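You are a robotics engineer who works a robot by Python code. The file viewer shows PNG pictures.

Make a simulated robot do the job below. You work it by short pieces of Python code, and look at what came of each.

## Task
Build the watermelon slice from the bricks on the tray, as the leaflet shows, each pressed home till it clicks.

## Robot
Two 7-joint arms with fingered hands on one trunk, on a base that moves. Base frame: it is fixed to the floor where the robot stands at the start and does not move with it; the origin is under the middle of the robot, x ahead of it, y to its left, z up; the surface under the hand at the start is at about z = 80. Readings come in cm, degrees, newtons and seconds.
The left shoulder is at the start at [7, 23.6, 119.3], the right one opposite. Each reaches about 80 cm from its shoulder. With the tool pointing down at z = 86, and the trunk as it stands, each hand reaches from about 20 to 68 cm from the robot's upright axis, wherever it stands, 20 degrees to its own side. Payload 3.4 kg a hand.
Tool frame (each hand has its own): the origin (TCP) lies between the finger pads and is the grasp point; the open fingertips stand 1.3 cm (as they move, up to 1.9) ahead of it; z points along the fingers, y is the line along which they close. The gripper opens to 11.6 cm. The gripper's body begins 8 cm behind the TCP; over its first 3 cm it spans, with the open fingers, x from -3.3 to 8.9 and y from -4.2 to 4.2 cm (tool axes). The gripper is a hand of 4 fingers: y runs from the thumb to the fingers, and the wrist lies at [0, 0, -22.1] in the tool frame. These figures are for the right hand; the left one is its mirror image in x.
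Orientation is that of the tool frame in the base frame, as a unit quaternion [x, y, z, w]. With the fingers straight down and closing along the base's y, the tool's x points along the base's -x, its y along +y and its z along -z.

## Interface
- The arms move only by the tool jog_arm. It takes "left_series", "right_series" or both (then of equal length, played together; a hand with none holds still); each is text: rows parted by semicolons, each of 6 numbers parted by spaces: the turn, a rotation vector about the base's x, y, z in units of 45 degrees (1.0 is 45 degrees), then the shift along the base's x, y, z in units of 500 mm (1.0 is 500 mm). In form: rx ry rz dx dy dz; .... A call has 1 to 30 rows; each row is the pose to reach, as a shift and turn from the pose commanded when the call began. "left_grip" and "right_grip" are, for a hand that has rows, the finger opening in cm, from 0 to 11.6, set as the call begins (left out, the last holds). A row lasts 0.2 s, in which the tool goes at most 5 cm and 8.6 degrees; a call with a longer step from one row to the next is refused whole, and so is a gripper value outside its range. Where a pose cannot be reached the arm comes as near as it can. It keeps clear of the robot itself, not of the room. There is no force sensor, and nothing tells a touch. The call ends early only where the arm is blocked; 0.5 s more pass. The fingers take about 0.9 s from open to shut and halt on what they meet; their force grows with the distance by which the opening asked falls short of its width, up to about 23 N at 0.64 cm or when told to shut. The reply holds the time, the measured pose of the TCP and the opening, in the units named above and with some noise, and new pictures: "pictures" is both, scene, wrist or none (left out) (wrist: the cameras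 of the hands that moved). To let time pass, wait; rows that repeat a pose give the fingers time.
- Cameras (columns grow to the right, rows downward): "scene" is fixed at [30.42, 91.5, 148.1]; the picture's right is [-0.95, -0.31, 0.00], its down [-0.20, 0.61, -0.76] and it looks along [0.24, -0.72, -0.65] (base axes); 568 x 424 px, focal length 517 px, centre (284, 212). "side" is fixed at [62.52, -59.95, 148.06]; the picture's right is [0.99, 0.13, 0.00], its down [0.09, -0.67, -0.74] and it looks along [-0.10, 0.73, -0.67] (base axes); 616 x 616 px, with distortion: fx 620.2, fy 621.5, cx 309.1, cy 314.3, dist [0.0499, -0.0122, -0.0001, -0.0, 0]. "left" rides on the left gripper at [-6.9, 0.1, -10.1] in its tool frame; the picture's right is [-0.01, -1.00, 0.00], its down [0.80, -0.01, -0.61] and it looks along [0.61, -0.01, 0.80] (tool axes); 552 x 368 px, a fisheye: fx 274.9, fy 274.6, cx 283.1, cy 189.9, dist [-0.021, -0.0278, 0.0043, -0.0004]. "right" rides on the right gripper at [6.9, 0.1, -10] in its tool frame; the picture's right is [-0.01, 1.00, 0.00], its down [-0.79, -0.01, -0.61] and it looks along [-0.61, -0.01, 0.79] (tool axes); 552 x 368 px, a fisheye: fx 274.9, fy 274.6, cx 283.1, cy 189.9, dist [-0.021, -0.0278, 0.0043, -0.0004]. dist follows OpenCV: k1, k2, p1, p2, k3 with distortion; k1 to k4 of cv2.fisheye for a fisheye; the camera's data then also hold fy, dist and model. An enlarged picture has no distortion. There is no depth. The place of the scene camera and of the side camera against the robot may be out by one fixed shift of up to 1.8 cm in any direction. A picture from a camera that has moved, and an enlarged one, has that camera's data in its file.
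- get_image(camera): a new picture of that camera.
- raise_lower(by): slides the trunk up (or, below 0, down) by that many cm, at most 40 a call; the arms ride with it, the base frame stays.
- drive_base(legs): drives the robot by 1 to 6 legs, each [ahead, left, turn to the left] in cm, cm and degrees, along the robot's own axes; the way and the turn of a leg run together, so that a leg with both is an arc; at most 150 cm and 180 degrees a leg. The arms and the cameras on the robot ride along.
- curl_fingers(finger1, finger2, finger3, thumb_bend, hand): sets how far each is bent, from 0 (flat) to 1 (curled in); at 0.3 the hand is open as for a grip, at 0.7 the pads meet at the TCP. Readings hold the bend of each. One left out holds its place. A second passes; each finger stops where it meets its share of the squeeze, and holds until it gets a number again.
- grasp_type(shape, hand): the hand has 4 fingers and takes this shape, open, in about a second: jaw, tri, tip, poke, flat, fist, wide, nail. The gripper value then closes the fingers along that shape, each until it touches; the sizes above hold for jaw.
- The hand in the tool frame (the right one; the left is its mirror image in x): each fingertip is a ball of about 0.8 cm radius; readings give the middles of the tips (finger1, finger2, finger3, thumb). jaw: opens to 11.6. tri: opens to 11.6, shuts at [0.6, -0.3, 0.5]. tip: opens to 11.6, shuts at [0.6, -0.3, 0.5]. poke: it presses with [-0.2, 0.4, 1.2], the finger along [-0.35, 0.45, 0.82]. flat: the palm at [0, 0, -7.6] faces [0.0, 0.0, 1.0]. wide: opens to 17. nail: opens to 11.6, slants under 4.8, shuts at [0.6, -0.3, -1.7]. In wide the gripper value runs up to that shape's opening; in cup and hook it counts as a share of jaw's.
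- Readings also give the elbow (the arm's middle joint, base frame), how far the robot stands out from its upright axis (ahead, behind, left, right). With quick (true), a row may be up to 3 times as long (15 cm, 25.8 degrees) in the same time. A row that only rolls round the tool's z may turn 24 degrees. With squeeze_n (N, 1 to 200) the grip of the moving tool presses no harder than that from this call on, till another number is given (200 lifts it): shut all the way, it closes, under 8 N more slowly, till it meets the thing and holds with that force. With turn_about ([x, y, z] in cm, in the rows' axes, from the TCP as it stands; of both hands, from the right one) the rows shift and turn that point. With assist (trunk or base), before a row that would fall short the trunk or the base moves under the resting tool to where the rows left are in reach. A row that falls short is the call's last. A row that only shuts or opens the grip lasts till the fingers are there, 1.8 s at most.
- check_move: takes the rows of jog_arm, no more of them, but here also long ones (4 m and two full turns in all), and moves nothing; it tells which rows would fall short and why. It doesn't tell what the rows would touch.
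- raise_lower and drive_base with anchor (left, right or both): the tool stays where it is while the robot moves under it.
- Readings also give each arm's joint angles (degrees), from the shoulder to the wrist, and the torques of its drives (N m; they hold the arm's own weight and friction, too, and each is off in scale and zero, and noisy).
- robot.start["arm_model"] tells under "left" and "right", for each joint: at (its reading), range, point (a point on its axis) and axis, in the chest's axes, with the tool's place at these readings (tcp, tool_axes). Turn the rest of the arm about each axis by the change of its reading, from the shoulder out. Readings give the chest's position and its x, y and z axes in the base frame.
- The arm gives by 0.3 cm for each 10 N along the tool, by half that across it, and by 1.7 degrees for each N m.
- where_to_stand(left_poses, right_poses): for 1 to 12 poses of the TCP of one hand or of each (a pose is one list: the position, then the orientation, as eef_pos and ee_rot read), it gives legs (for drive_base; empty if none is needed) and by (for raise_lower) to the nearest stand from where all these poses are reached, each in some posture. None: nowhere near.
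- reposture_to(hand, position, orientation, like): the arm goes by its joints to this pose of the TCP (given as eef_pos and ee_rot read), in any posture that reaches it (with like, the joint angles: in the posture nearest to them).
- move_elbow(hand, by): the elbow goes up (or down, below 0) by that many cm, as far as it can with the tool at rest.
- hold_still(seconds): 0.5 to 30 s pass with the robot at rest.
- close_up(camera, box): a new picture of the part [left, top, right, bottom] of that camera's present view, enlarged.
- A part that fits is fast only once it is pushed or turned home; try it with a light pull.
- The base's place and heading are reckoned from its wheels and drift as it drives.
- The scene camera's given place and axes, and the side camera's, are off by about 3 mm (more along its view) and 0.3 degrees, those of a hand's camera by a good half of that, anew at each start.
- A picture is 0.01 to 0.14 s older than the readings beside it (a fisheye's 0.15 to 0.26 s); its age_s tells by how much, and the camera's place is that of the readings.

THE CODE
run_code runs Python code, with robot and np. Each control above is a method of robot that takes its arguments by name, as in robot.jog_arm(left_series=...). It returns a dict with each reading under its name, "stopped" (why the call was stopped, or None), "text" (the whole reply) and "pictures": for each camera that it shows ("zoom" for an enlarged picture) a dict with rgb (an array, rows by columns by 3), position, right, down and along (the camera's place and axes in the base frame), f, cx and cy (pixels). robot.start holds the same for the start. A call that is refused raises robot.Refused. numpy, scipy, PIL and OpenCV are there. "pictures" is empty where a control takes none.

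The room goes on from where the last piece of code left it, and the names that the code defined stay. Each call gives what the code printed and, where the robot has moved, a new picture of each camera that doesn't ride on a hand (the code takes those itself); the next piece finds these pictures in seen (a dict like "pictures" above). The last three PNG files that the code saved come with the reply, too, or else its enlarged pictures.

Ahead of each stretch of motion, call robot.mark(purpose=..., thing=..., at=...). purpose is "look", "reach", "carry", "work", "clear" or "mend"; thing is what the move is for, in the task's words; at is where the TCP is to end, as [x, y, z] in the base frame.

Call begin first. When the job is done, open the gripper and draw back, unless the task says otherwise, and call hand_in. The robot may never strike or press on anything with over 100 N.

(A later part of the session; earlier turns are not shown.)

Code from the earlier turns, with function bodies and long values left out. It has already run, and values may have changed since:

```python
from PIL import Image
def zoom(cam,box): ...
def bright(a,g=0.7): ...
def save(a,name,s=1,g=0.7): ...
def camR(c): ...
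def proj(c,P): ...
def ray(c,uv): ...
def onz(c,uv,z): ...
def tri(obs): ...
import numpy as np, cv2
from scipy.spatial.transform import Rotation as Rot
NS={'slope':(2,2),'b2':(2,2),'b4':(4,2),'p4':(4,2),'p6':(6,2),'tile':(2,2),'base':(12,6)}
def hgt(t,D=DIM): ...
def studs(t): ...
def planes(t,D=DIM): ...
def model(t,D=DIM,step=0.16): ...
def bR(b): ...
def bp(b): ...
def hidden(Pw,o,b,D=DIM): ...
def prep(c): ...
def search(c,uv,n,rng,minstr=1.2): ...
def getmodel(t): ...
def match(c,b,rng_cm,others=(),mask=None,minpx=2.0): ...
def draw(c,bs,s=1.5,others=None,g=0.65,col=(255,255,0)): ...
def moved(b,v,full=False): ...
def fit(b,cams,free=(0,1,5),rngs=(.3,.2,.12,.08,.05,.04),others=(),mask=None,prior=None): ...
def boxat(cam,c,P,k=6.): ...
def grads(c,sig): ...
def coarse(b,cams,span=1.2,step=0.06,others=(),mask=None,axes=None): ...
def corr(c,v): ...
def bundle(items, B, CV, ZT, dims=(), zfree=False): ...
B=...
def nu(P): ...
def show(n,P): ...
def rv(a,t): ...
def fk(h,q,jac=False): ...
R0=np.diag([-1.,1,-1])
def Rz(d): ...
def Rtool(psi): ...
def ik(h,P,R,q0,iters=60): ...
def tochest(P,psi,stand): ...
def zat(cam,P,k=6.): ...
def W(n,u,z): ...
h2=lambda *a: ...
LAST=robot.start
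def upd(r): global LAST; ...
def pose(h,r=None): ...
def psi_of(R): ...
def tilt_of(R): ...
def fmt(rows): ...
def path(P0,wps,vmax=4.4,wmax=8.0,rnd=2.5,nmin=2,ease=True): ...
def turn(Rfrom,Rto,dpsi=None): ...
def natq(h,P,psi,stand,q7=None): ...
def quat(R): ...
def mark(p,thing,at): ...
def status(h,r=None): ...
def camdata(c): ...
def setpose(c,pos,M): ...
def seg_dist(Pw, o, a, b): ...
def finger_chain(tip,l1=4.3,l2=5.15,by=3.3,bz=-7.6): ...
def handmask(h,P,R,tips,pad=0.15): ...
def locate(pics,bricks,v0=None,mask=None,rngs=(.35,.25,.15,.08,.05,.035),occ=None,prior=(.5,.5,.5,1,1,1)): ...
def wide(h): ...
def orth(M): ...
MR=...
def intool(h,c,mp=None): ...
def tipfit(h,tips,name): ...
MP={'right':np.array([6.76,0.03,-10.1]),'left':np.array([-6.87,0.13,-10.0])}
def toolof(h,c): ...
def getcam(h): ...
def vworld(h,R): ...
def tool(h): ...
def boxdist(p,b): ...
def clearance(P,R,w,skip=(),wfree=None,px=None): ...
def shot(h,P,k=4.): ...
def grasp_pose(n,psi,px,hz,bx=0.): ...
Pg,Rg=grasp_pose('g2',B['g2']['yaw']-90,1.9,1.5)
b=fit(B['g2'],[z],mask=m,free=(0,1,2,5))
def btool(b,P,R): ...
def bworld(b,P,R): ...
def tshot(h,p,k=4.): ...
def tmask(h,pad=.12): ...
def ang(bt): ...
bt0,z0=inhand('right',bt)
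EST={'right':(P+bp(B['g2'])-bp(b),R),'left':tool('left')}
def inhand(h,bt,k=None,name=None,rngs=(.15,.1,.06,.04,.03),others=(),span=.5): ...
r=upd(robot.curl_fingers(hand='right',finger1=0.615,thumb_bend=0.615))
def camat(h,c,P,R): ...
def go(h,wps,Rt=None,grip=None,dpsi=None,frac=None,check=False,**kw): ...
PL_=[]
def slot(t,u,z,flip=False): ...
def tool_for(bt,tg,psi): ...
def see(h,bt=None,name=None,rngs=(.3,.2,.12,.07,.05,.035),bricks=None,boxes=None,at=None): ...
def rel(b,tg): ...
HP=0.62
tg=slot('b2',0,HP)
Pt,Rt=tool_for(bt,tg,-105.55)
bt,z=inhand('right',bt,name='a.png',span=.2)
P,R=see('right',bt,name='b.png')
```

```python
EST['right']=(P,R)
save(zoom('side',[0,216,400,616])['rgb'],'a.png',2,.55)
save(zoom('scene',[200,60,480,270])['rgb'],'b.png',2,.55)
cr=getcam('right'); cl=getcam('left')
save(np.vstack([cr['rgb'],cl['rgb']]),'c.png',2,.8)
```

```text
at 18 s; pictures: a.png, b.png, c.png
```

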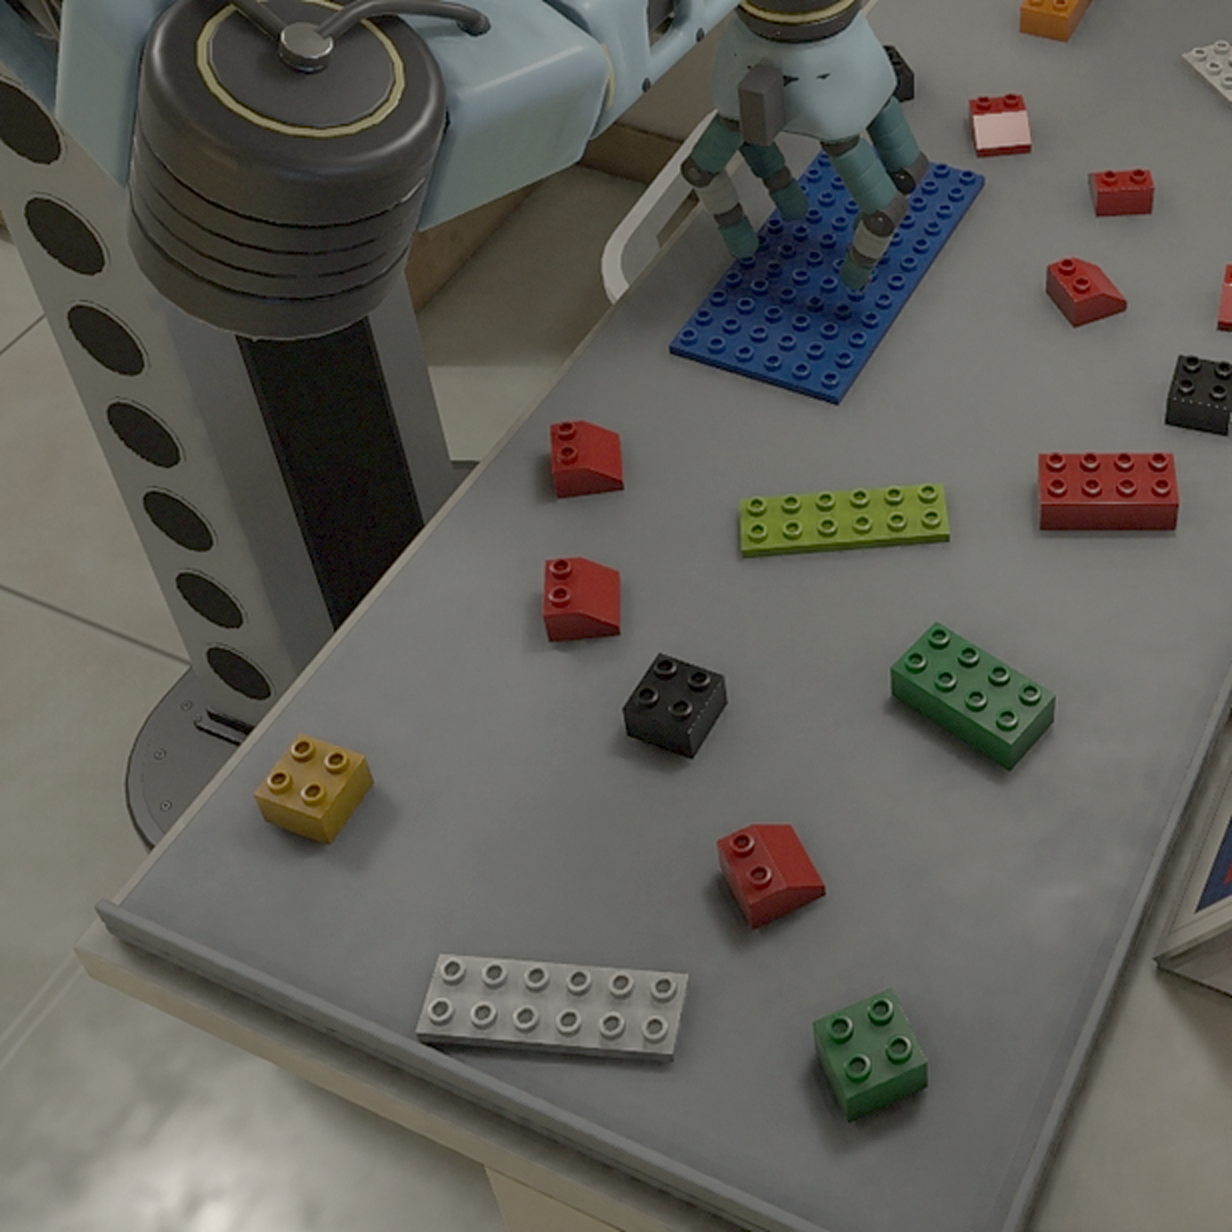

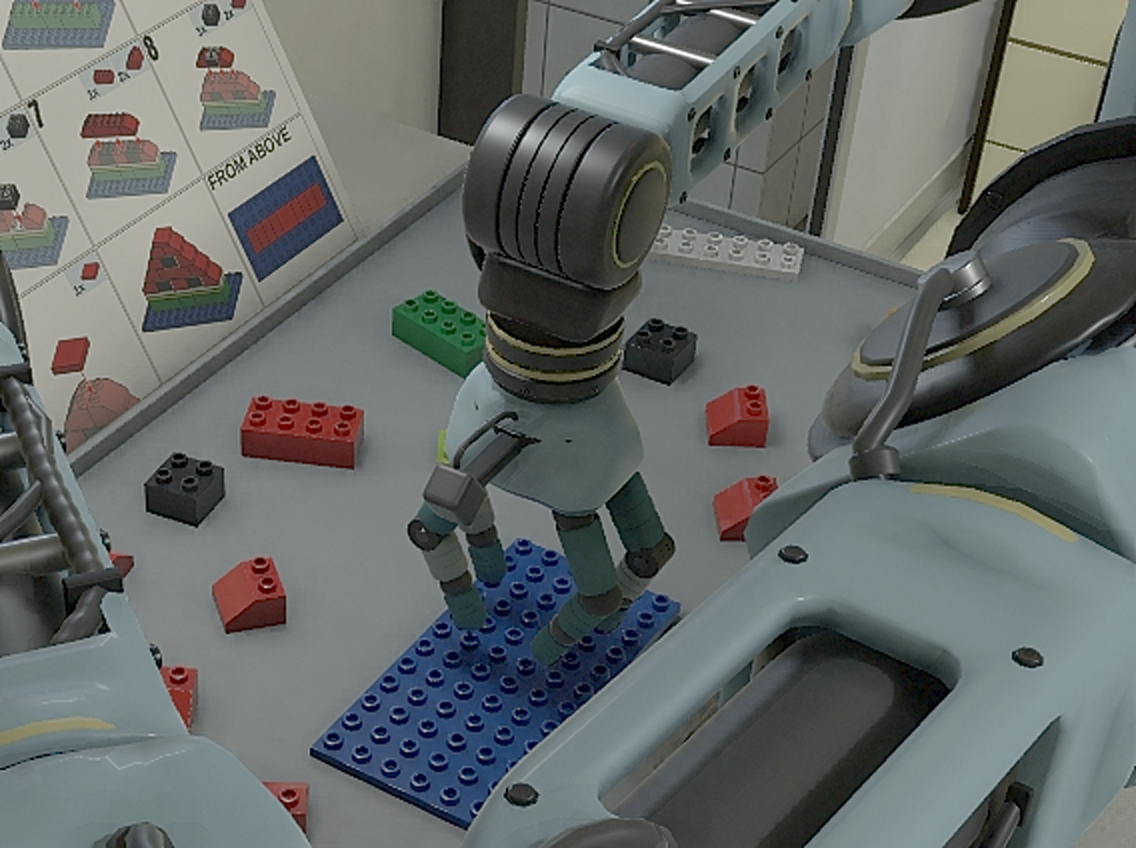

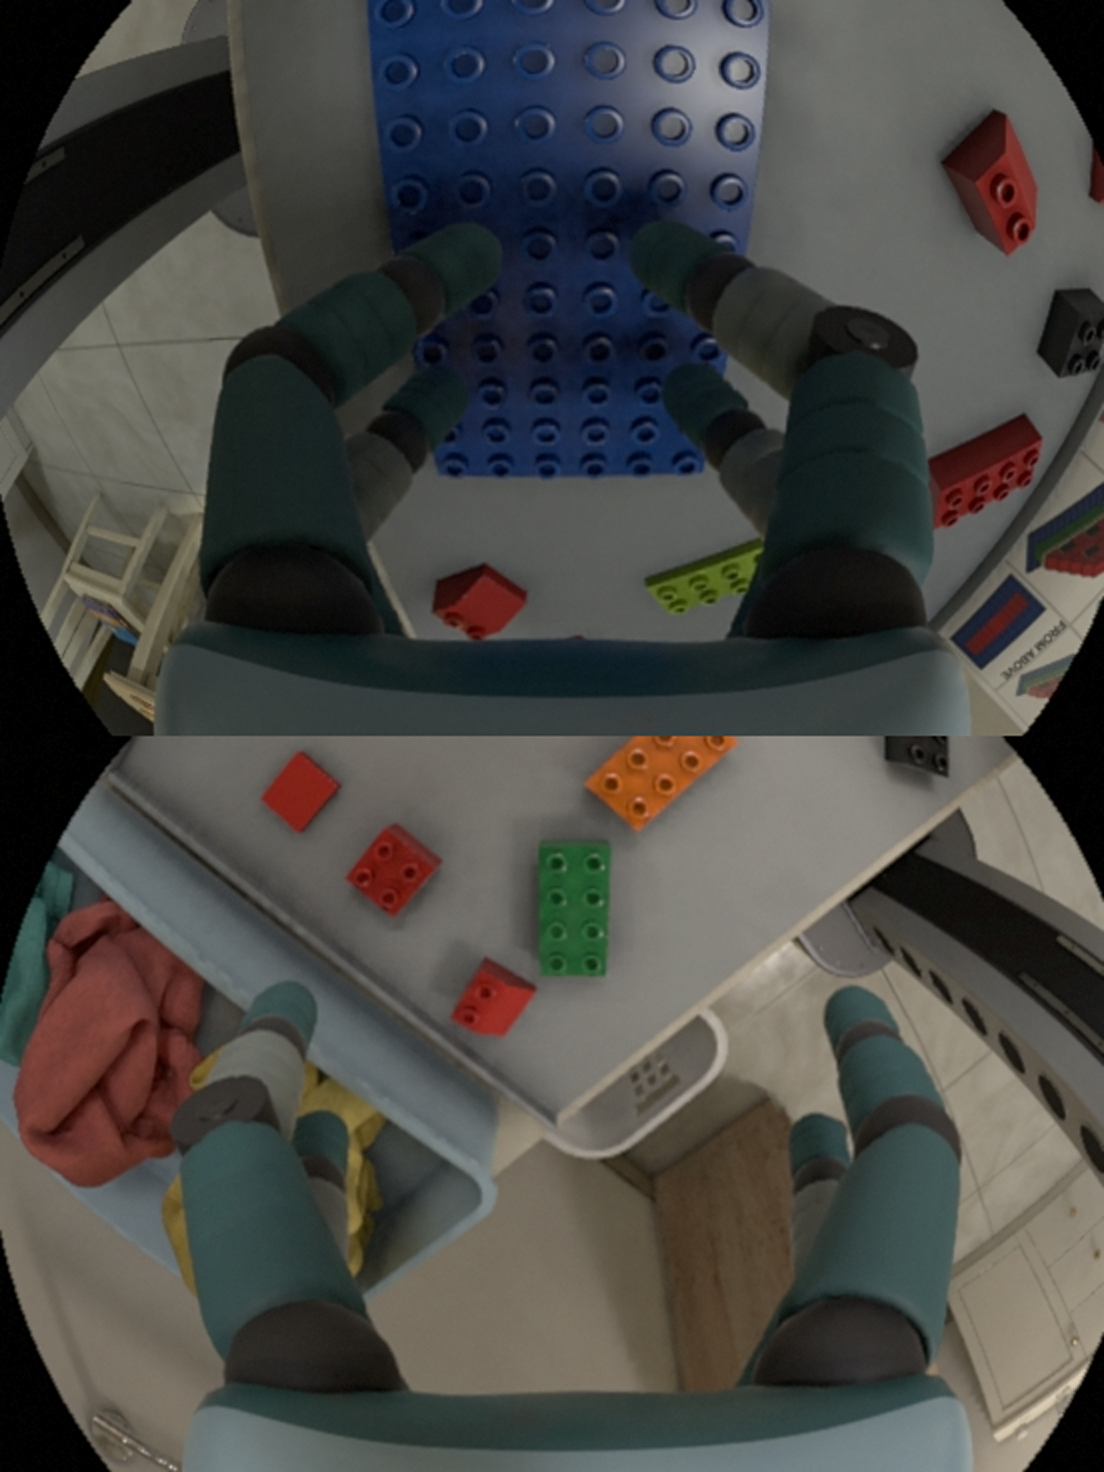

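```python
z=zat('side',bp(B['g2'])+[0,0,1]); b=fit(coarse(B['g2'],[z],span=.6),[z],rngs=(.15,.1,.06,.04)); print(B['g2'],b)
print(Rg.T@(bp(b)-bp(B['g2'])))
Image.fromarray(draw(z,[b],1.5)).save('a.png')
print(LAST['right_bend'],LAST['right_fingertips'])
```

```text
{'t': 'b2', 'x': np.float64(55.94121821338382), 'y': np.float64(-27.340005616500946), 'yaw': np.float64(32.930493693743614), 'z': np.float64(80.95826827239769)} {'t': 'b2', 'x': np.float64(55.97295686925556), 'y': np.float64(-27.413043157286847), 'yaw': np.float64(32.81070289468916), 'z': np.float64(80.95826827239769), 'q': [(227, 252)]}
[-0.079 -0.013  0.   ]
[0.61, 0.54, 0.53, 0.61] [[1.88, 2.03, 0.5], [-1.88, 3.11, 0.46], [-1.88, -3.2, 0.43], [1.94, -2.07, 0.47]]
at 18 s; pictures: a.png
```

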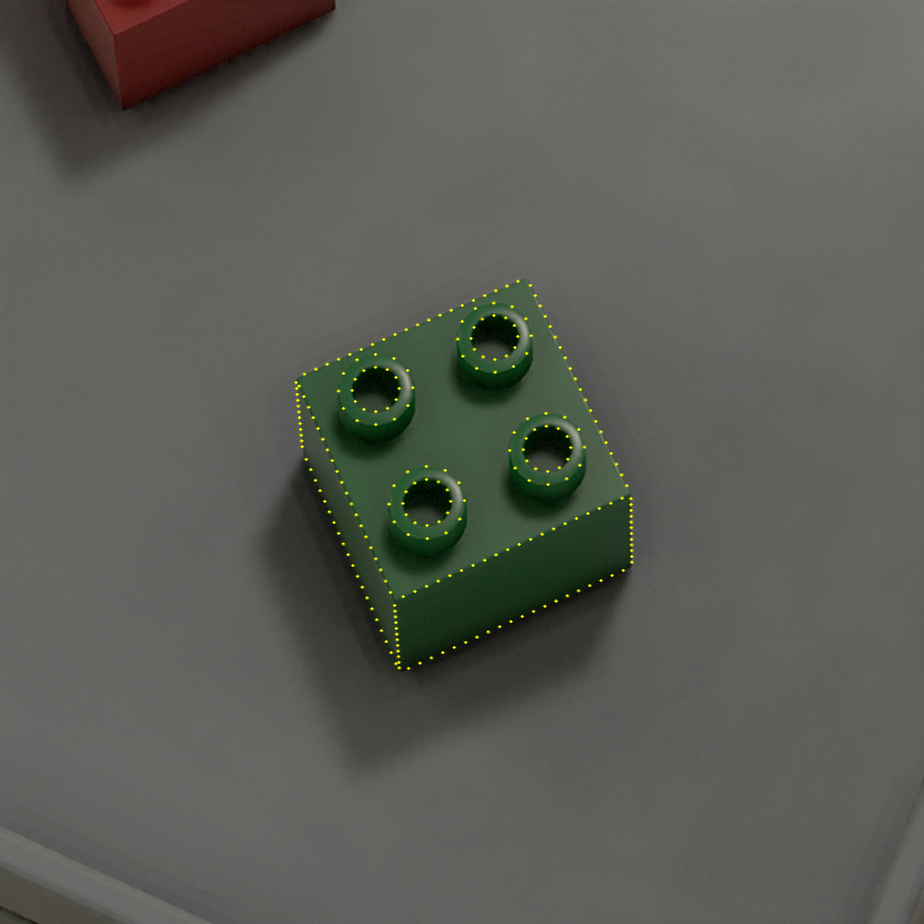

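```python
B['g2'].update(x=b['x'],y=b['y'],yaw=b['yaw'])
def plan(h,wps,Rt=None,grip=None,dpsi=None,frac=None,**pk):
    P,R=EST[h]; Rt=R if Rt is None else Rt; w=turn(R,Rt,dpsi); frac=frac or [1]*len(wps)
    return dict(h=h,P=P,K=[(p,w*f) for p,f in zip(wps,frac)],pk=pk,end=(np.array(wps[-1],float),Rt),grip=grip)
def run(*pls,check=True,**kw):
    n=max(len(path(p['P'],p['K'],**p['pk'])) for p in pls); a={}
    for p in pls:
        a[p['h']+'_series']=fmt(path(p['P'],p['K'],**{**p['pk'],'nmin':n}))
    if check:
        t=robot.check_move(**a)['text']
        if 'every row is in reach' not in t or 'short' in t: print(t); raise RuntimeError('reach')
    for p in pls:
        if p['grip'] is not None: a[p['h']+'_grip']=p['grip']
    r=upd(robot.jog_arm(**a,**kw))
    for p in pls:
        h=p['h']; EST[h]=p['end']; P2,R2=pose(h)
        print('%s %d rows t=%.1f read-est'%(h,n,r['time_s']),(P2-EST[h][0]).round(2),turn(EST[h][1],R2).round(2),'w',r[h+'_gripper_width'])
    if r.get('stopped'): print(r['text']); raise RuntimeError('stopped')
    return r
def go(h,wps,Rt=None,grip=None,dpsi=None,frac=None,check=True,**kw):
    pk={k:kw.pop(k) for k in('vmax','wmax','rnd','nmin','ease') if k in kw}
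    return run(plan(h,wps,Rt,grip,dpsi,frac,**pk),check=check,**kw)
PgR,RgR=grasp_pose('gR',B['gR']['yaw'],0,1.45); print(PgR,clearance(PgR,RgR,4.6,skip=['gR']))
for w in(4.2,4.6):
  for bx in(-.3,0,.3,.6):
    PgL,RgL=grasp_pose('gL',B['gL']['yaw'],0,1.45,bx); print(w,bx,PgL,clearance(PgL,RgL,w,skip=['gL']))
```

```text
[ 57.678 -11.175  82.908] [('sC', 4.0), ('r4', 4.65), ('l6', 4.74)]
4.2 -0.3 [56.135 50.855 82.908] [('sH', 0.44), ('or', 1.43), ('r2', 1.47)]
4.2 0 [56.28  50.593 82.908] [('sH', 0.6), ('or', 1.13), ('r2', 1.4)]
4.2 0.3 [56.424 50.33  82.908] [('sH', 0.78), ('or', 0.83), ('r2', 1.36)]
4.2 0.6 [56.569 50.067 82.908] [('or', 0.53), ('sH', 0.98), ('r2', 1.37)]
4.6 -0.3 [56.135 50.855 82.908] [('sH', 0.33), ('r2', 1.37), ('or', 1.45)]
4.6 0 [56.28  50.593 82.908] [('sH', 0.58), ('or', 1.15), ('r2', 1.3)]
4.6 0.3 [56.424 50.33  82.908] [('sH', 0.79), ('or', 0.86), ('r2', 1.26)]
4.6 0.6 [56.569 50.067 82.908] [('or', 0.57), ('sH', 0.99), ('r2', 1.27)]
at 18 s; pictures: none, as the robot has not moved
```

```python
PgL,RgL=grasp_pose('gL',B['gL']['yaw'],0,1.45,0.1)
Pl,Rl=see('left',bricks=[B[n] for n in('gL','or','r2','sH','ti')],boxes=[[130,10,290,170],[250,10,410,170]]); EST['left']=(Pl,Rl)
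mark('reach','green 2x4 bricks',PgR)
upd(robot.grasp_type(shape='jaw',hand='right'))
P,R=EST['right']
run(plan('right',[P+[0,0,4],PgR+[0,0,6],PgR],RgR,4.6,frac=[0,1,1]),plan('left',[PgL+[0,0,5],PgL],RgL,4.6))
HB={}
for h,n in(('right','gR'),('left','gL')):
    status(h); HB[h],z=inhand(h,btool(B[n],*EST[h]),name=h+'.png')
```

```text
seen-est [ 0.137  0.212 -0.133] [-0.15 -0.07  0.08] (1549, 1601, 0.19)
right 13 rows t=22.2 read-est [ 0.14 -0.12 -0.06] [-0.03 -0.11 -0.18] w 4.63
left 13 rows t=22.2 read-est [ 0.07 -0.01 -0.06] [ 0.1  -0.06 -0.29] w 4.61
right t 22.2 P [ 57.82 -11.29  82.85] psi -30.27 tilt [-0.03 -0.11] w 4.63 q [73.3, 43.0, -90.8, 80.8, 79.5, -76.0, -36.6] 
   tq [8.95, 0.45, 3.09, 1.49, -0.2, 0.26, 0.18] tips [[1.89, 3.08, 0.47], [-1.85, 3.13, 0.44], [-1.89, -3.22, 0.43], [1.9, -3.03, 0.5]]
 held [ 0.291 -0.062  1.98 ] [-0.13  0.02 -0.2 ] [(331, 346)]
left t 22.2 P [56.4  50.5  82.85] psi -61.44 tilt [ 0.1  -0.06] w 4.61 q [37.2, 86.2, -64.1, 123.1, 71.7, -69.5, 84.0] 
   tq [5.39, 6.59, 5.55, 1.52, 0.03, 0.05, 0.01] tips [[-1.89, 3.08, 0.43], [1.95, 3.12, 0.39], [1.9, -3.09, 0.37], [-1.95, -3.16, 0.56]]
 held [0.113 0.038 1.996] [-0.06  0.21 -0.31] [(335, 346)]
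at 22 s; pictures: scene, side, right.png, left.png
```

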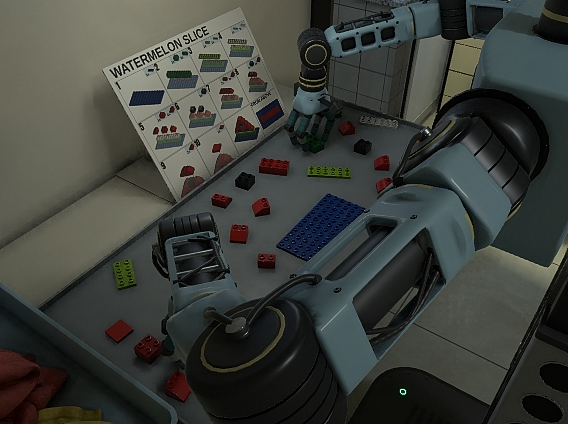

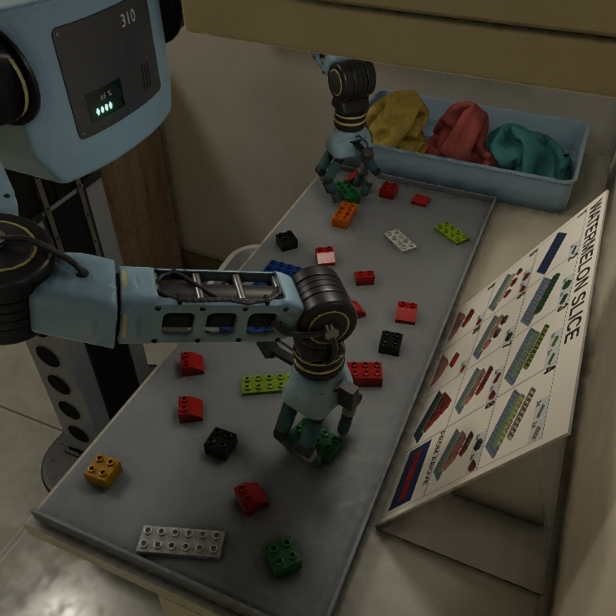

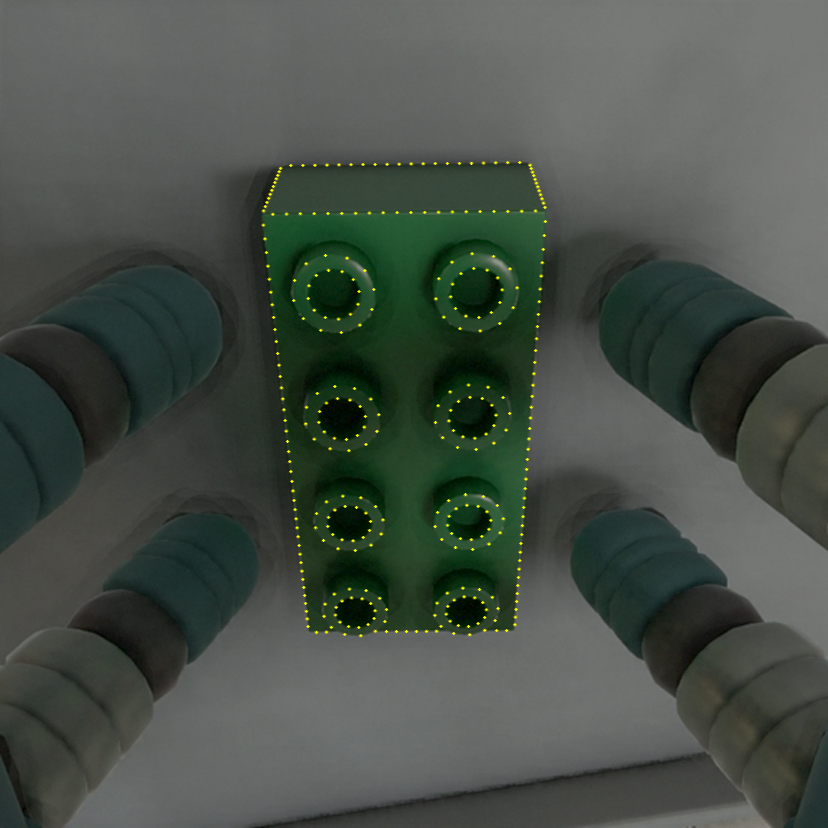

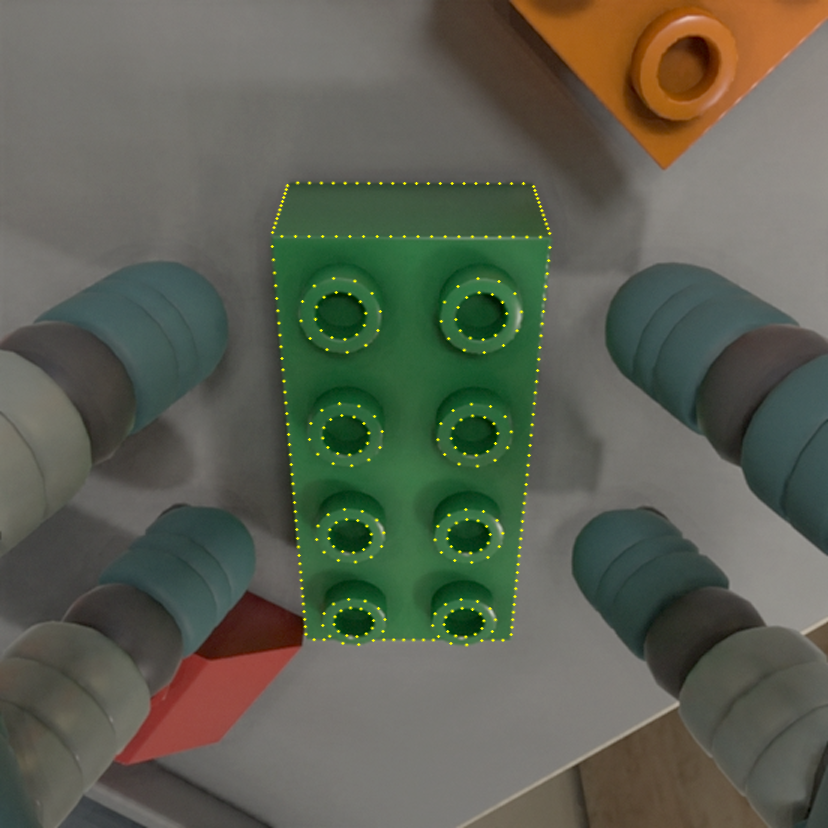

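```python
def grip(h,w,**kw):
    r=upd(robot.jog_arm(**{h+'_series':'0 0 0 0 0 0',h+'_grip':w},**kw)); print(h,'grip',w,'->',r[h+'_gripper_width'],'t',r['time_s'],r[h+'_fingertips']); return r
def truepose(n,bt):
    R=bR(B[n])@bR(bt).T; return bp(B[n])-R@bp(bt),R
for h,n in(('right','gR'),('left','gL')):
    P,R=truepose(n,HB[h]); print(h,(P-EST[h][0]).round(2),turn(EST[h][1],R).round(2)); EST[h]=(P,EST[h][1])
grip('right',0)
HB['right'],z=inhand('right',HB['right'],name='a.png')
```

```text
right [ 0.28 -0.09  0.03] [-0.12  0.05 -0.2 ]
left [-0.03 -0.02  0.05] [-0.21 -0.04 -0.31]
right grip 0 -> 1.45 t 23.6 [[1.85, 1.73, 0.51], [-1.88, 1.61, 0.48], [-1.88, -1.79, 0.59], [1.83, -1.64, 0.51]]
 held [ 0.847 -0.254  1.877] [ 2.81  2.   -0.13] [(101, 294)]
at 24 s; pictures: scene, side, a.png
```

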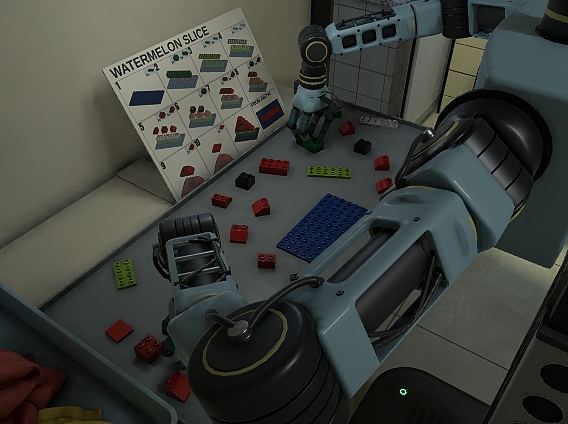

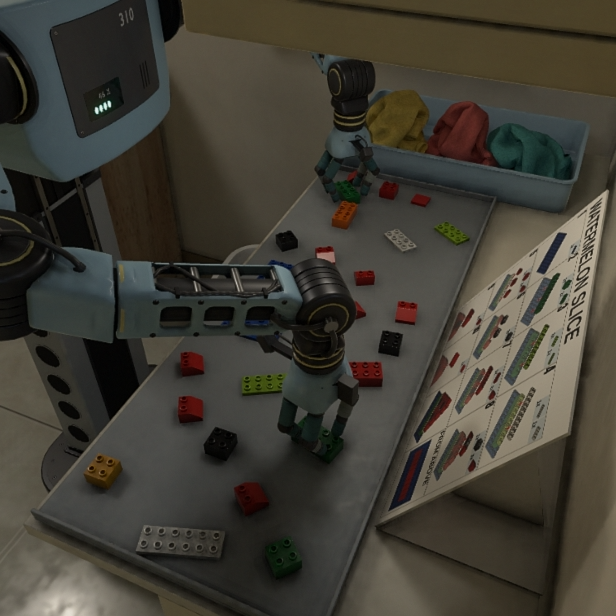

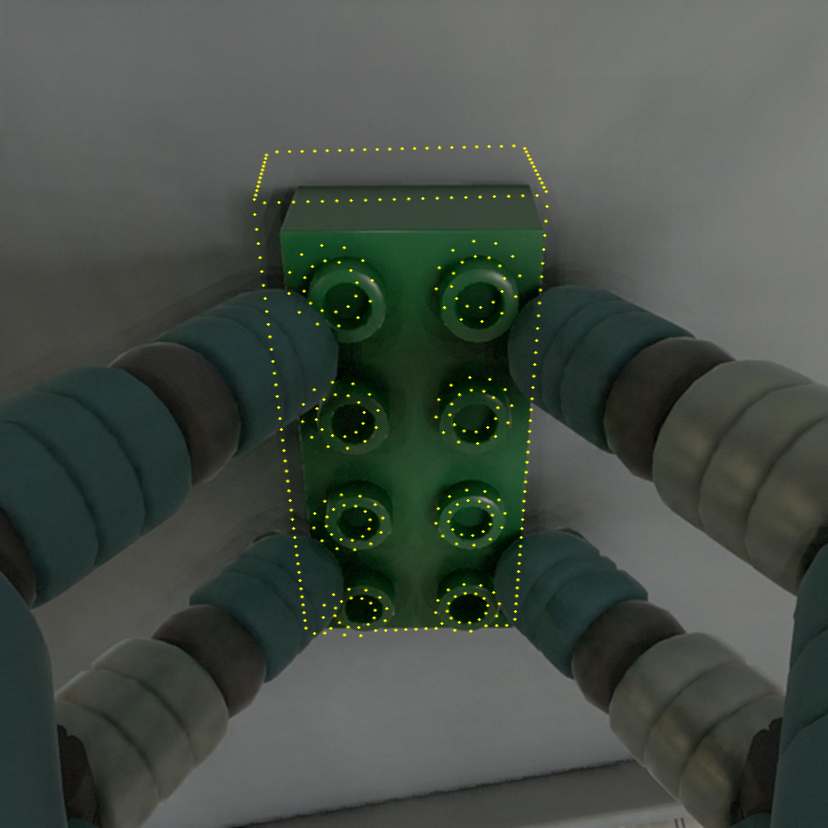

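```python
status('right')
bt=btool(B['gR'],*EST['right']); bt['z']+=.7
bt,z=inhand('right',bt,name='a.png',span=.5,rngs=(.25,.2,.15,.1,.06,.04))
zq=zat('side',bp(B['gR'])+[0,0,2]); save(zq['rgb'],'b.png',2,.5)
zq2=zat('scene',bp(B['gR'])+[0,0,2]); save(zq2['rgb'],'c.png',2,.5)
m=handmask('right',*pose('right'),LAST['right_fingertips'],.2)
print(B['gR'],fit(B['gR'],[zq,zq2],free=(0,1,2,5),mask=m))
```

```text
right t 23.6 P [ 58.   -11.13  83.75] psi -30.38 tilt [-0.09 -0.33] w 1.45 q [73.8, 43.0, -90.5, 81.1, 79.8, -76.5, -36.4] 
   tq [4.0, 0.25, 0.23, -0.46, -0.4, 0.67, 0.12] tips [[1.85, 1.73, 0.51], [-1.88, 1.61, 0.48], [-1.88, -1.79, 0.59], [1.83, -1.64, 0.51]]
 held [ 0.167 -0.068  2.698] [-0.04  0.23  0.13] [(235, 244)]
{'t': 'b4', 'x': np.float64(57.67801815476766), 'y': np.float64(-11.174917771865667), 'yaw': np.float64(-30.086616358721106), 'z': np.float64(80.95826827239769)} {'t': 'b4', 'x': np.float64(57.747248226820474), 'y': np.float64(-11.069085575043795), 'yaw': np.float64(-30.47924492723676), 'z': np.float64(80.94886380386859), 'q': [(110, 119), (178, 187)]}
at 24 s; pictures: a.png, b.png, c.png
```

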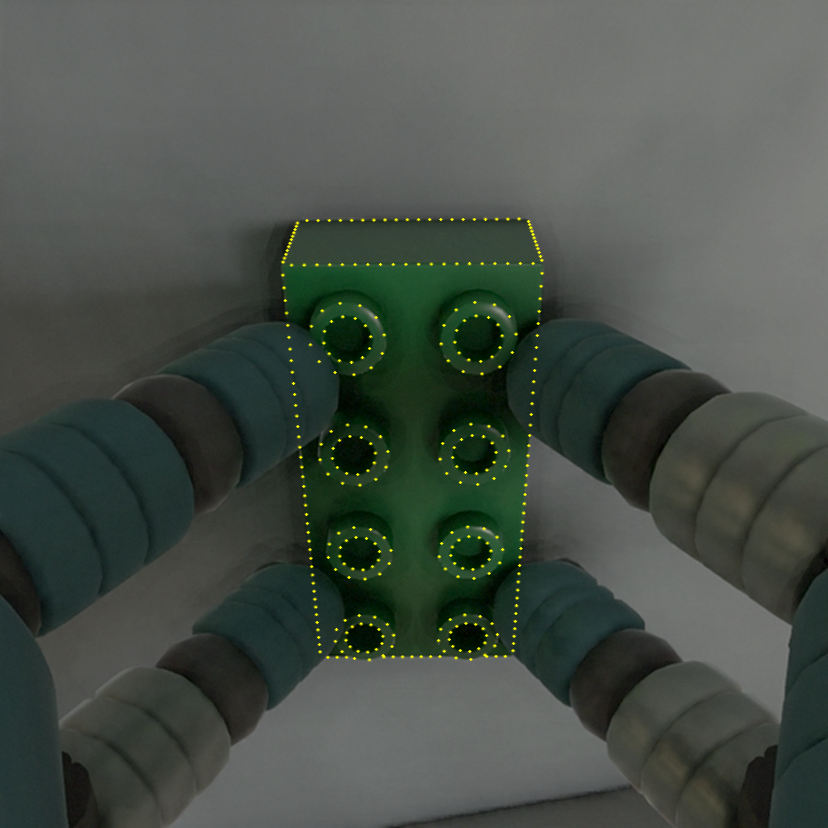

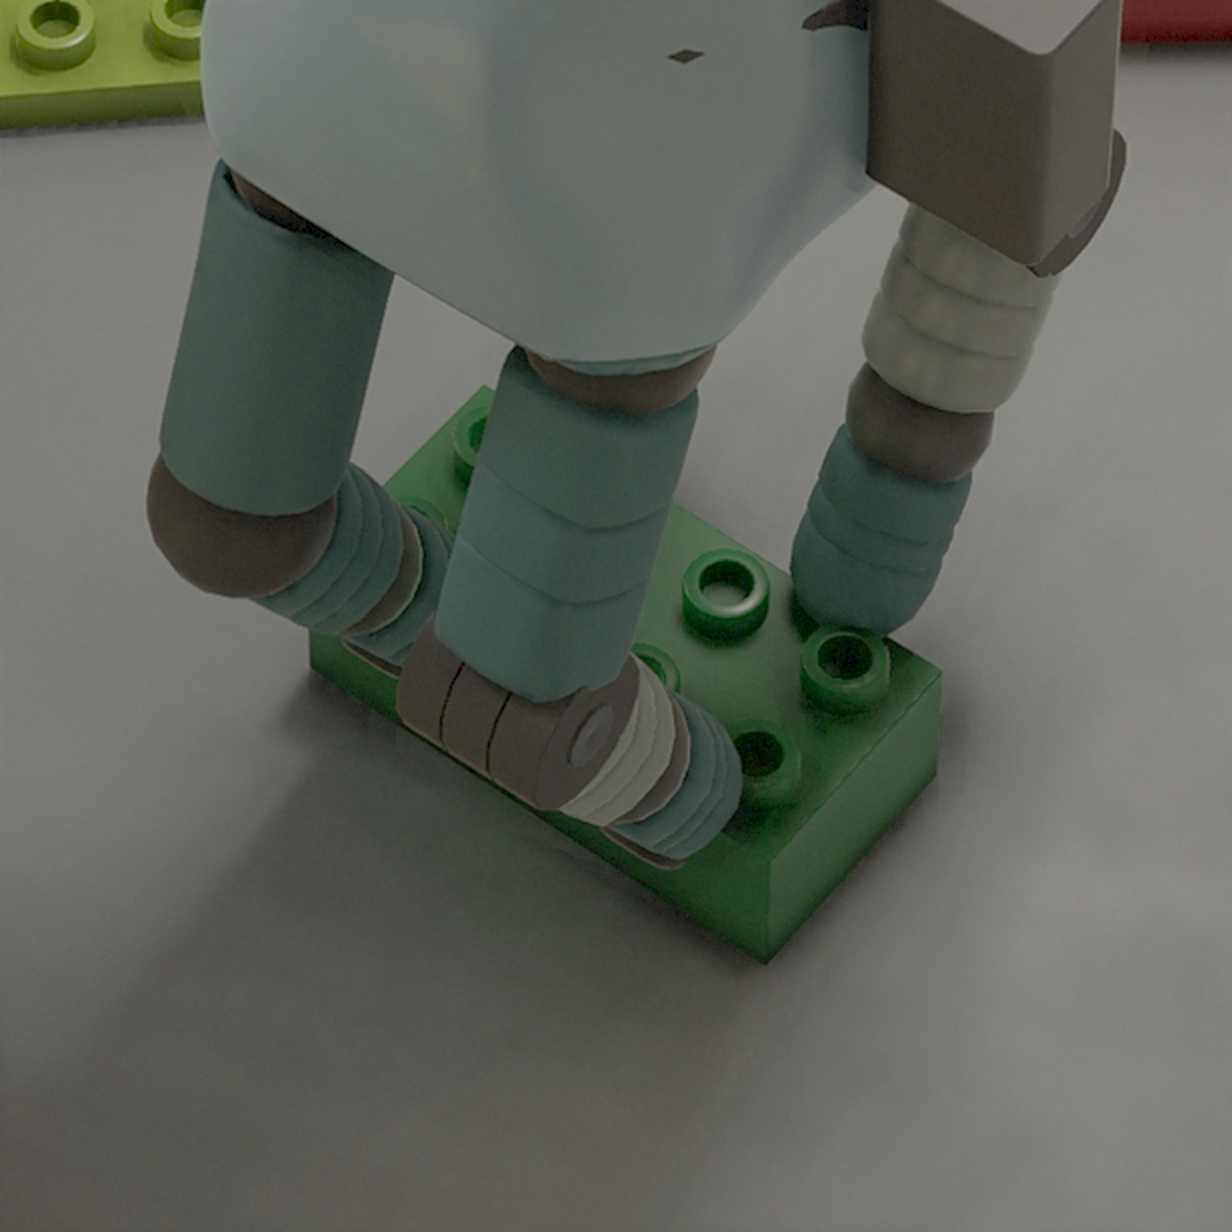

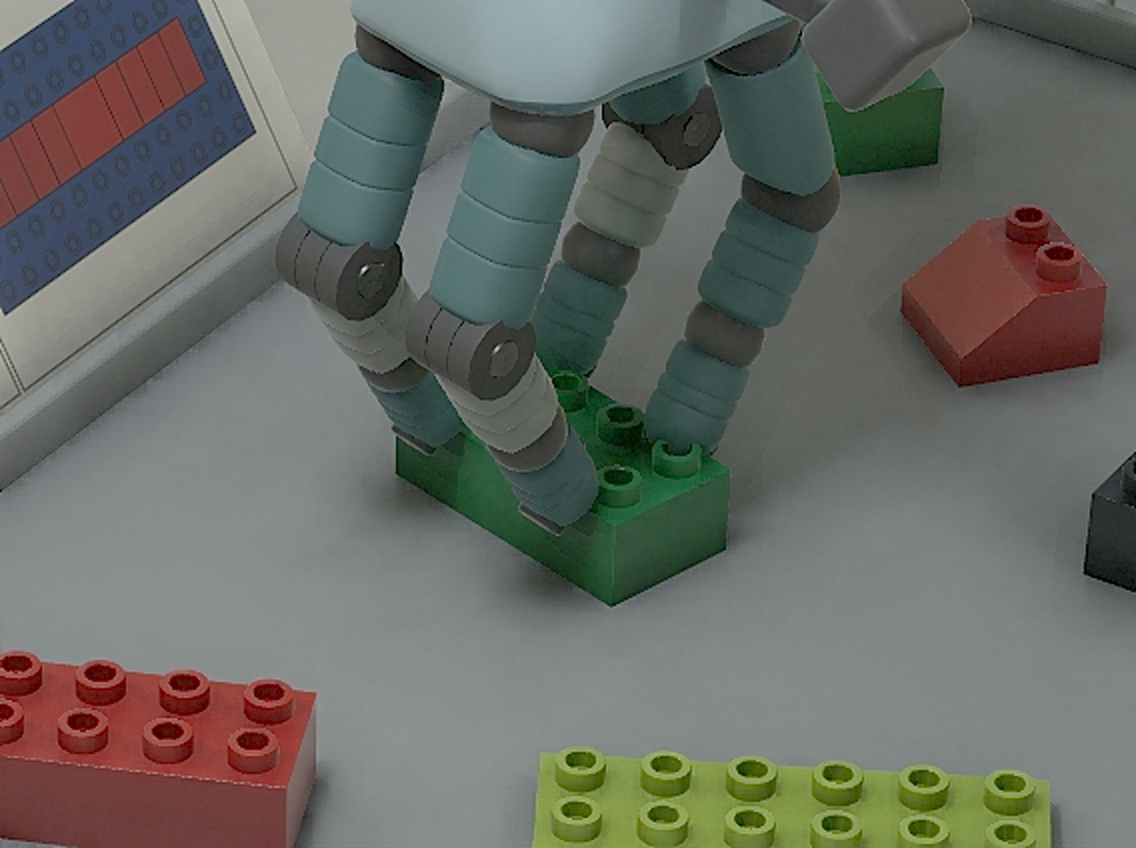

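```python
B['gR'].update(x=57.747,y=-11.07,yaw=-30.4)
PgR,RgR=grasp_pose('gR',B['gR']['yaw'],0,0.95)
mark('mend','green 2x4 brick',PgR)
P,R=EST['right']
go('right',[P,P+(PgR-P)*[1,1,1]],R,grip=4.2,nmin=4,rnd=0)
status('right')
HB['right'],z=inhand('right',btool(B['gR'],*EST['right']),span=.4)
grip('right',0,squeeze_n=7); status('right')
HB['right'],z=inhand('right',HB['right'],name='a.png',span=.3)
```

```text
right 4 rows t=25.0 read-est [-0.12  0.07 -0.03] [ 0.05 -0.25  0.07] w 4.2
right t 25.0 P [ 57.63 -11.    82.38] psi -30.02 tilt [ 0.05 -0.25] w 4.2 q [72.8, 43.1, -91.0, 81.5, 79.0, -75.4, -36.1] 
   tq [8.51, 1.14, 3.94, 1.48, -0.18, 0.17, 0.19] tips [[1.87, 2.88, 0.52], [-1.9, 2.93, 0.52], [-1.86, -2.85, 0.47], [1.78, -2.91, 0.53]]
 held [-0.024 -0.122  1.45 ] [0.03 0.11 0.66] [(331, 346)]
right grip 0 -> 1.85 t 26.2 [[1.9, 1.92, 0.61], [-1.95, 1.8, 0.61], [-1.9, -2.12, 0.65], [1.8, -2.04, 0.55]]
right t 26.2 P [ 57.61 -10.79  82.79] psi -30.02 tilt [ 0.05 -0.25] w 1.85 q [73.0, 43.1, -90.8, 81.5, 79.2, -75.8, -36.1] 
   tq [5.56, 0.62, 0.96, 0.49, -0.37, 0.37, 0.13] tips [[1.9, 1.92, 0.61], [-1.95, 1.8, 0.61], [-1.9, -2.12, 0.65], [1.8, -2.04, 0.55]]
 held [-0.156 -0.094  1.881] [-0.06  0.23  0.95] [(298, 310)]
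at 26 s; pictures: scene, side, a.png
```

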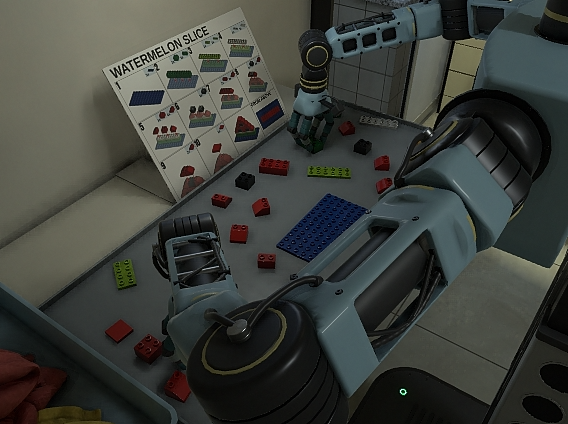

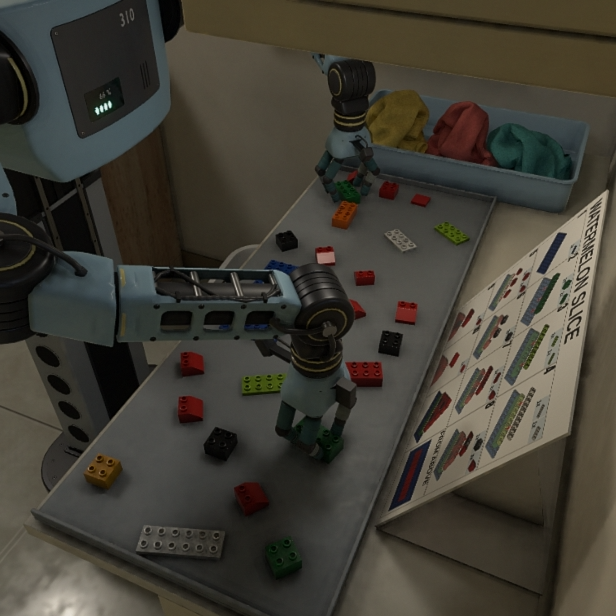

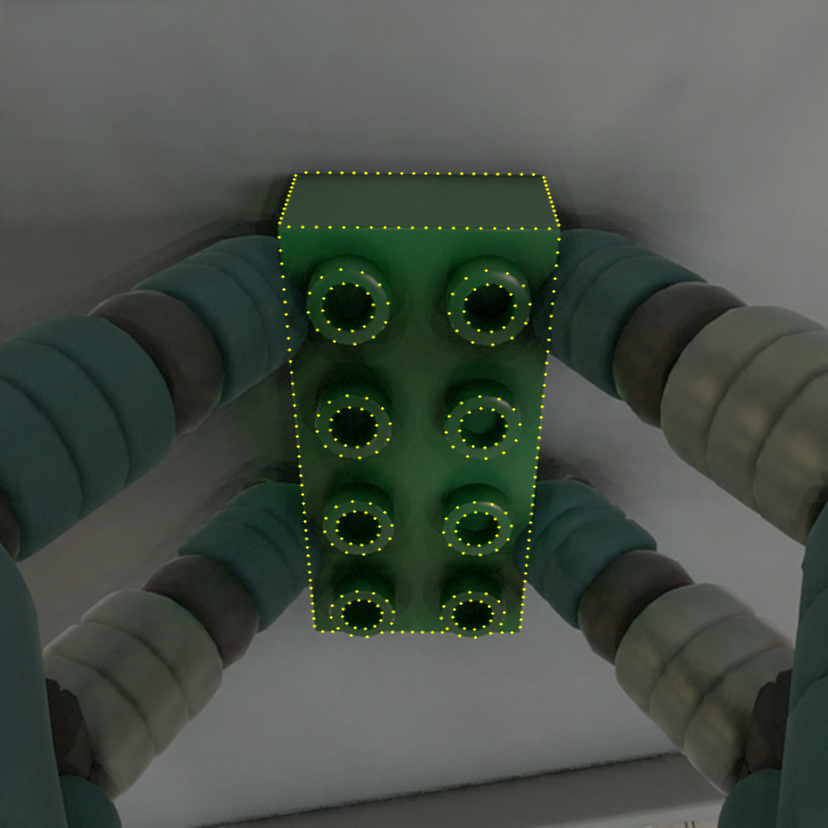

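```python
mark('carry','green 2x4 brick',bp(slot('b4',-4.8,HP))+[0,0,1.6])
P,R=EST['right']
go('right',[P+[0,0,1.6]],R,vmax=.6); status('right')
HB['right'],z=inhand('right',HB['right'],name='a.png',span=.3,rngs=(.3,.25,.2,.15,.1,.06,.04))
zq2=zat('scene',bp(B['gR'])+[0,0,2]); save(zq2['rgb'],'c.png',2,.5)
```

```text
right 4 rows t=27.5 read-est [-0.03  0.22 -0.1 ] [ 0.08 -0.14  0.07] w 1.96
right t 27.5 P [ 57.72 -10.85  83.91] psi -30.02 tilt [ 0.08 -0.14] w 1.96 q [76.7, 44.1, -93.3, 83.5, 81.6, -76.3, -35.4] 
   tq [9.47, -0.55, 3.58, 0.36, -0.05, 0.09, 0.09] tips [[1.91, 1.68, 0.47], [-1.89, 1.72, 0.47], [-1.88, -1.9, 0.45], [1.81, -1.87, 0.58]]
 held [-0.146 -0.103  1.825] [-0.05  0.07  0.5 ] [(284, 302)]
at 27 s; pictures: scene, side, a.png, c.png
```

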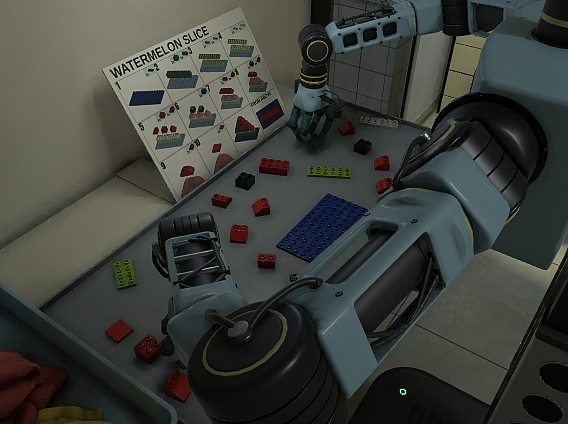

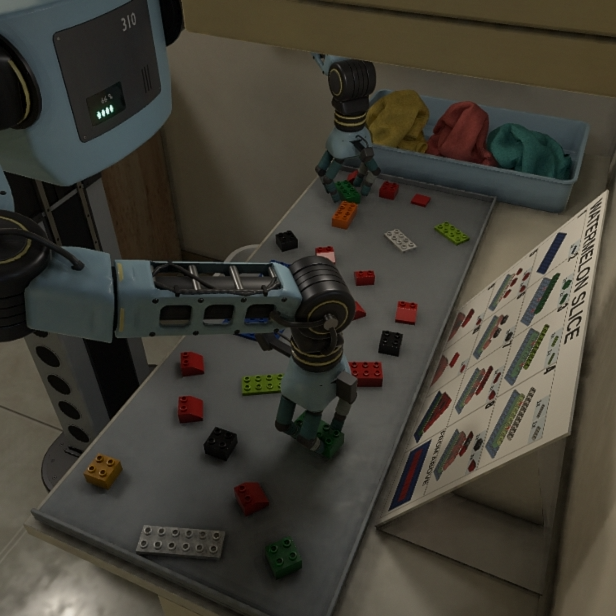

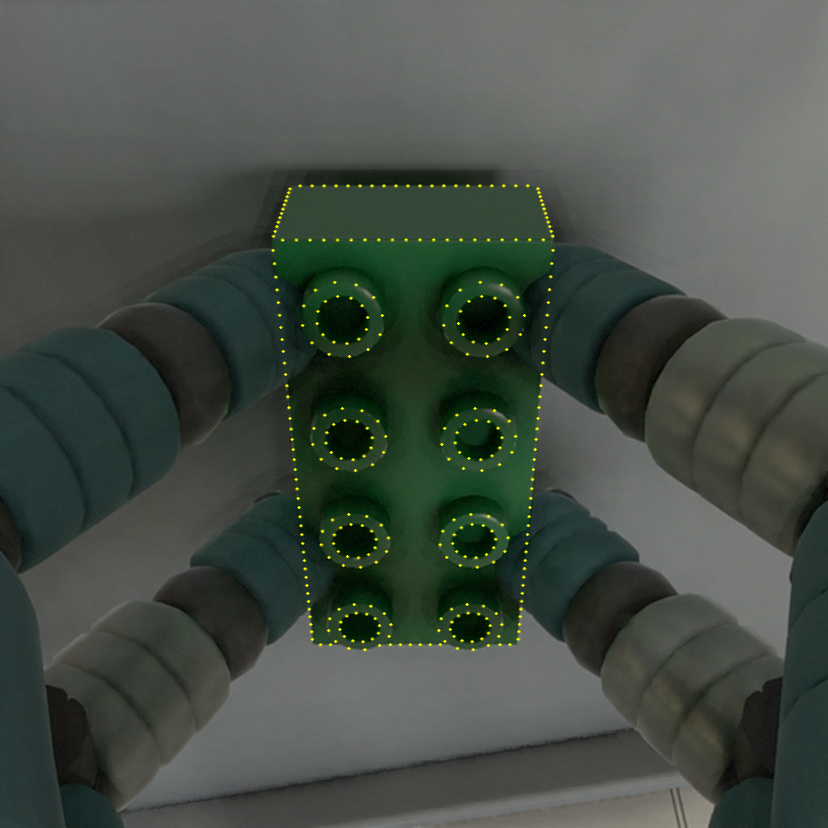

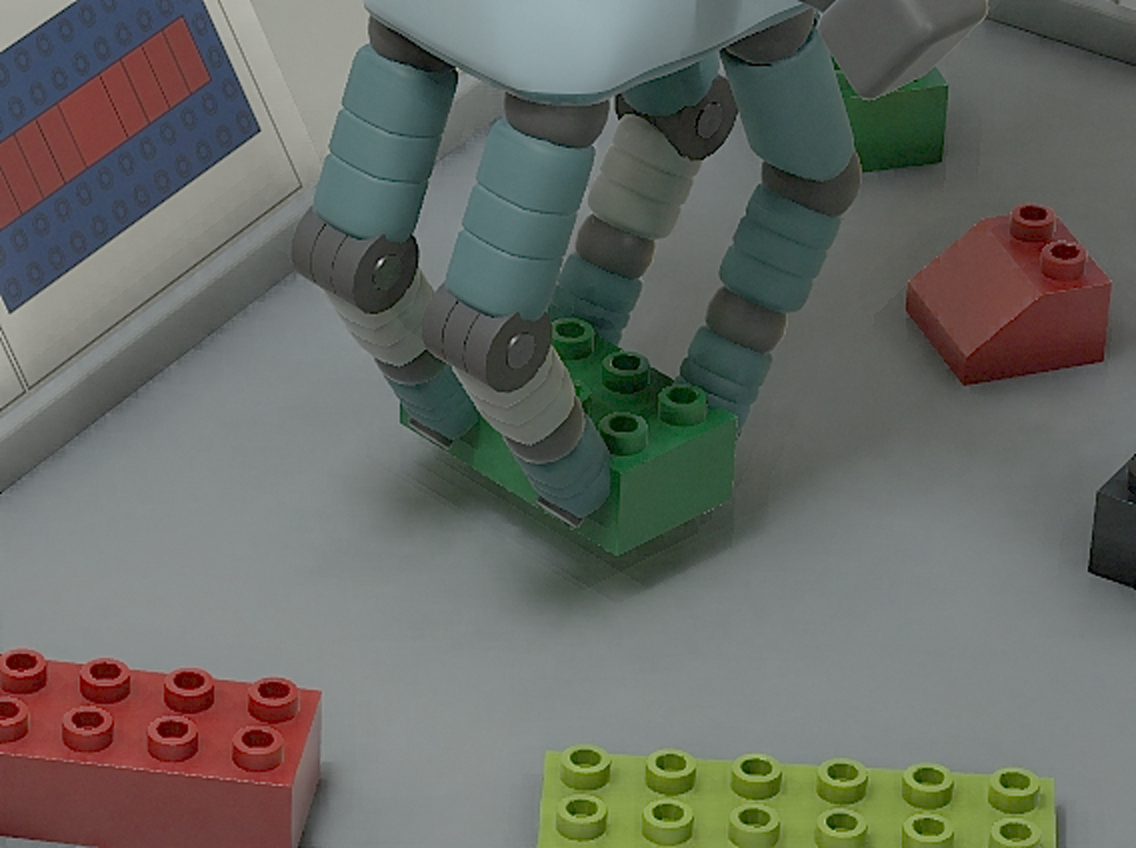

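```python
def carry(h,tg,psi,up=4.5,hover=1.1,top=None,vmax=4.0):
    P,R=EST[h]; Pt,Rt=tool_for(HB[h],tg,psi); zt=max(P[2]+up,Pt[2]+hover+3.2,top or 0)
    a=P.copy(); a[2]=zt; b=Pt.copy(); b[2]=zt; dps=(psi-psi_of(R)+180)%360-180
    return plan(h,[a,b,Pt+[0,0,hover]],Rt,frac=[0.05,1,1],vmax=vmax)
def look(h,tg,name='b.png',span=.2,keep=True):
    P,R=EST[h]; oth=[btool(b,P,R) for b in PL_]
    HB[h],z=inhand(h,HB[h],span=span,others=oth)
    P,R=see(h,HB[h],name=name); e=rel(bworld(HB[h],P,R),tg); print(' off slot',*e); return P,R,e
tg=slot('b4',-4.8,HP)
run(carry('right',tg,-105.55,up=3)); status('right')
P,R,e=look('right',tg)
```

```text
right 12 rows t=30.9 read-est [-0.08  0.19  0.06] [-0.43 -0.   -0.06] w 1.96
right t 30.9 P [45.62 12.12 84.56] psi -105.11 tilt [-0.48  0.06] w 1.96 q [69.9, 29.8, -94.2, 116.2, 68.0, -85.7, 86.9] 
   tq [6.88, -0.41, 3.38, 2.04, -0.16, 0.31, 0.04] tips [[1.91, 1.68, 0.47], [-1.89, 1.72, 0.47], [-1.88, -1.9, 0.45], [1.81, -1.87, 0.58]]
 held [-0.142 -0.098  1.825] [-0.01  0.11  0.5 ] [(294, 303)]
 seen-est [-0.385  0.109  0.241] [-0.12 -1.79 -0.2 ] (409, 483, 0.7)
 off slot [0.017 0.34  1.337] [-1.72 -0.4  -0.2 ]
at 31 s; pictures: scene, side, b.png
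```

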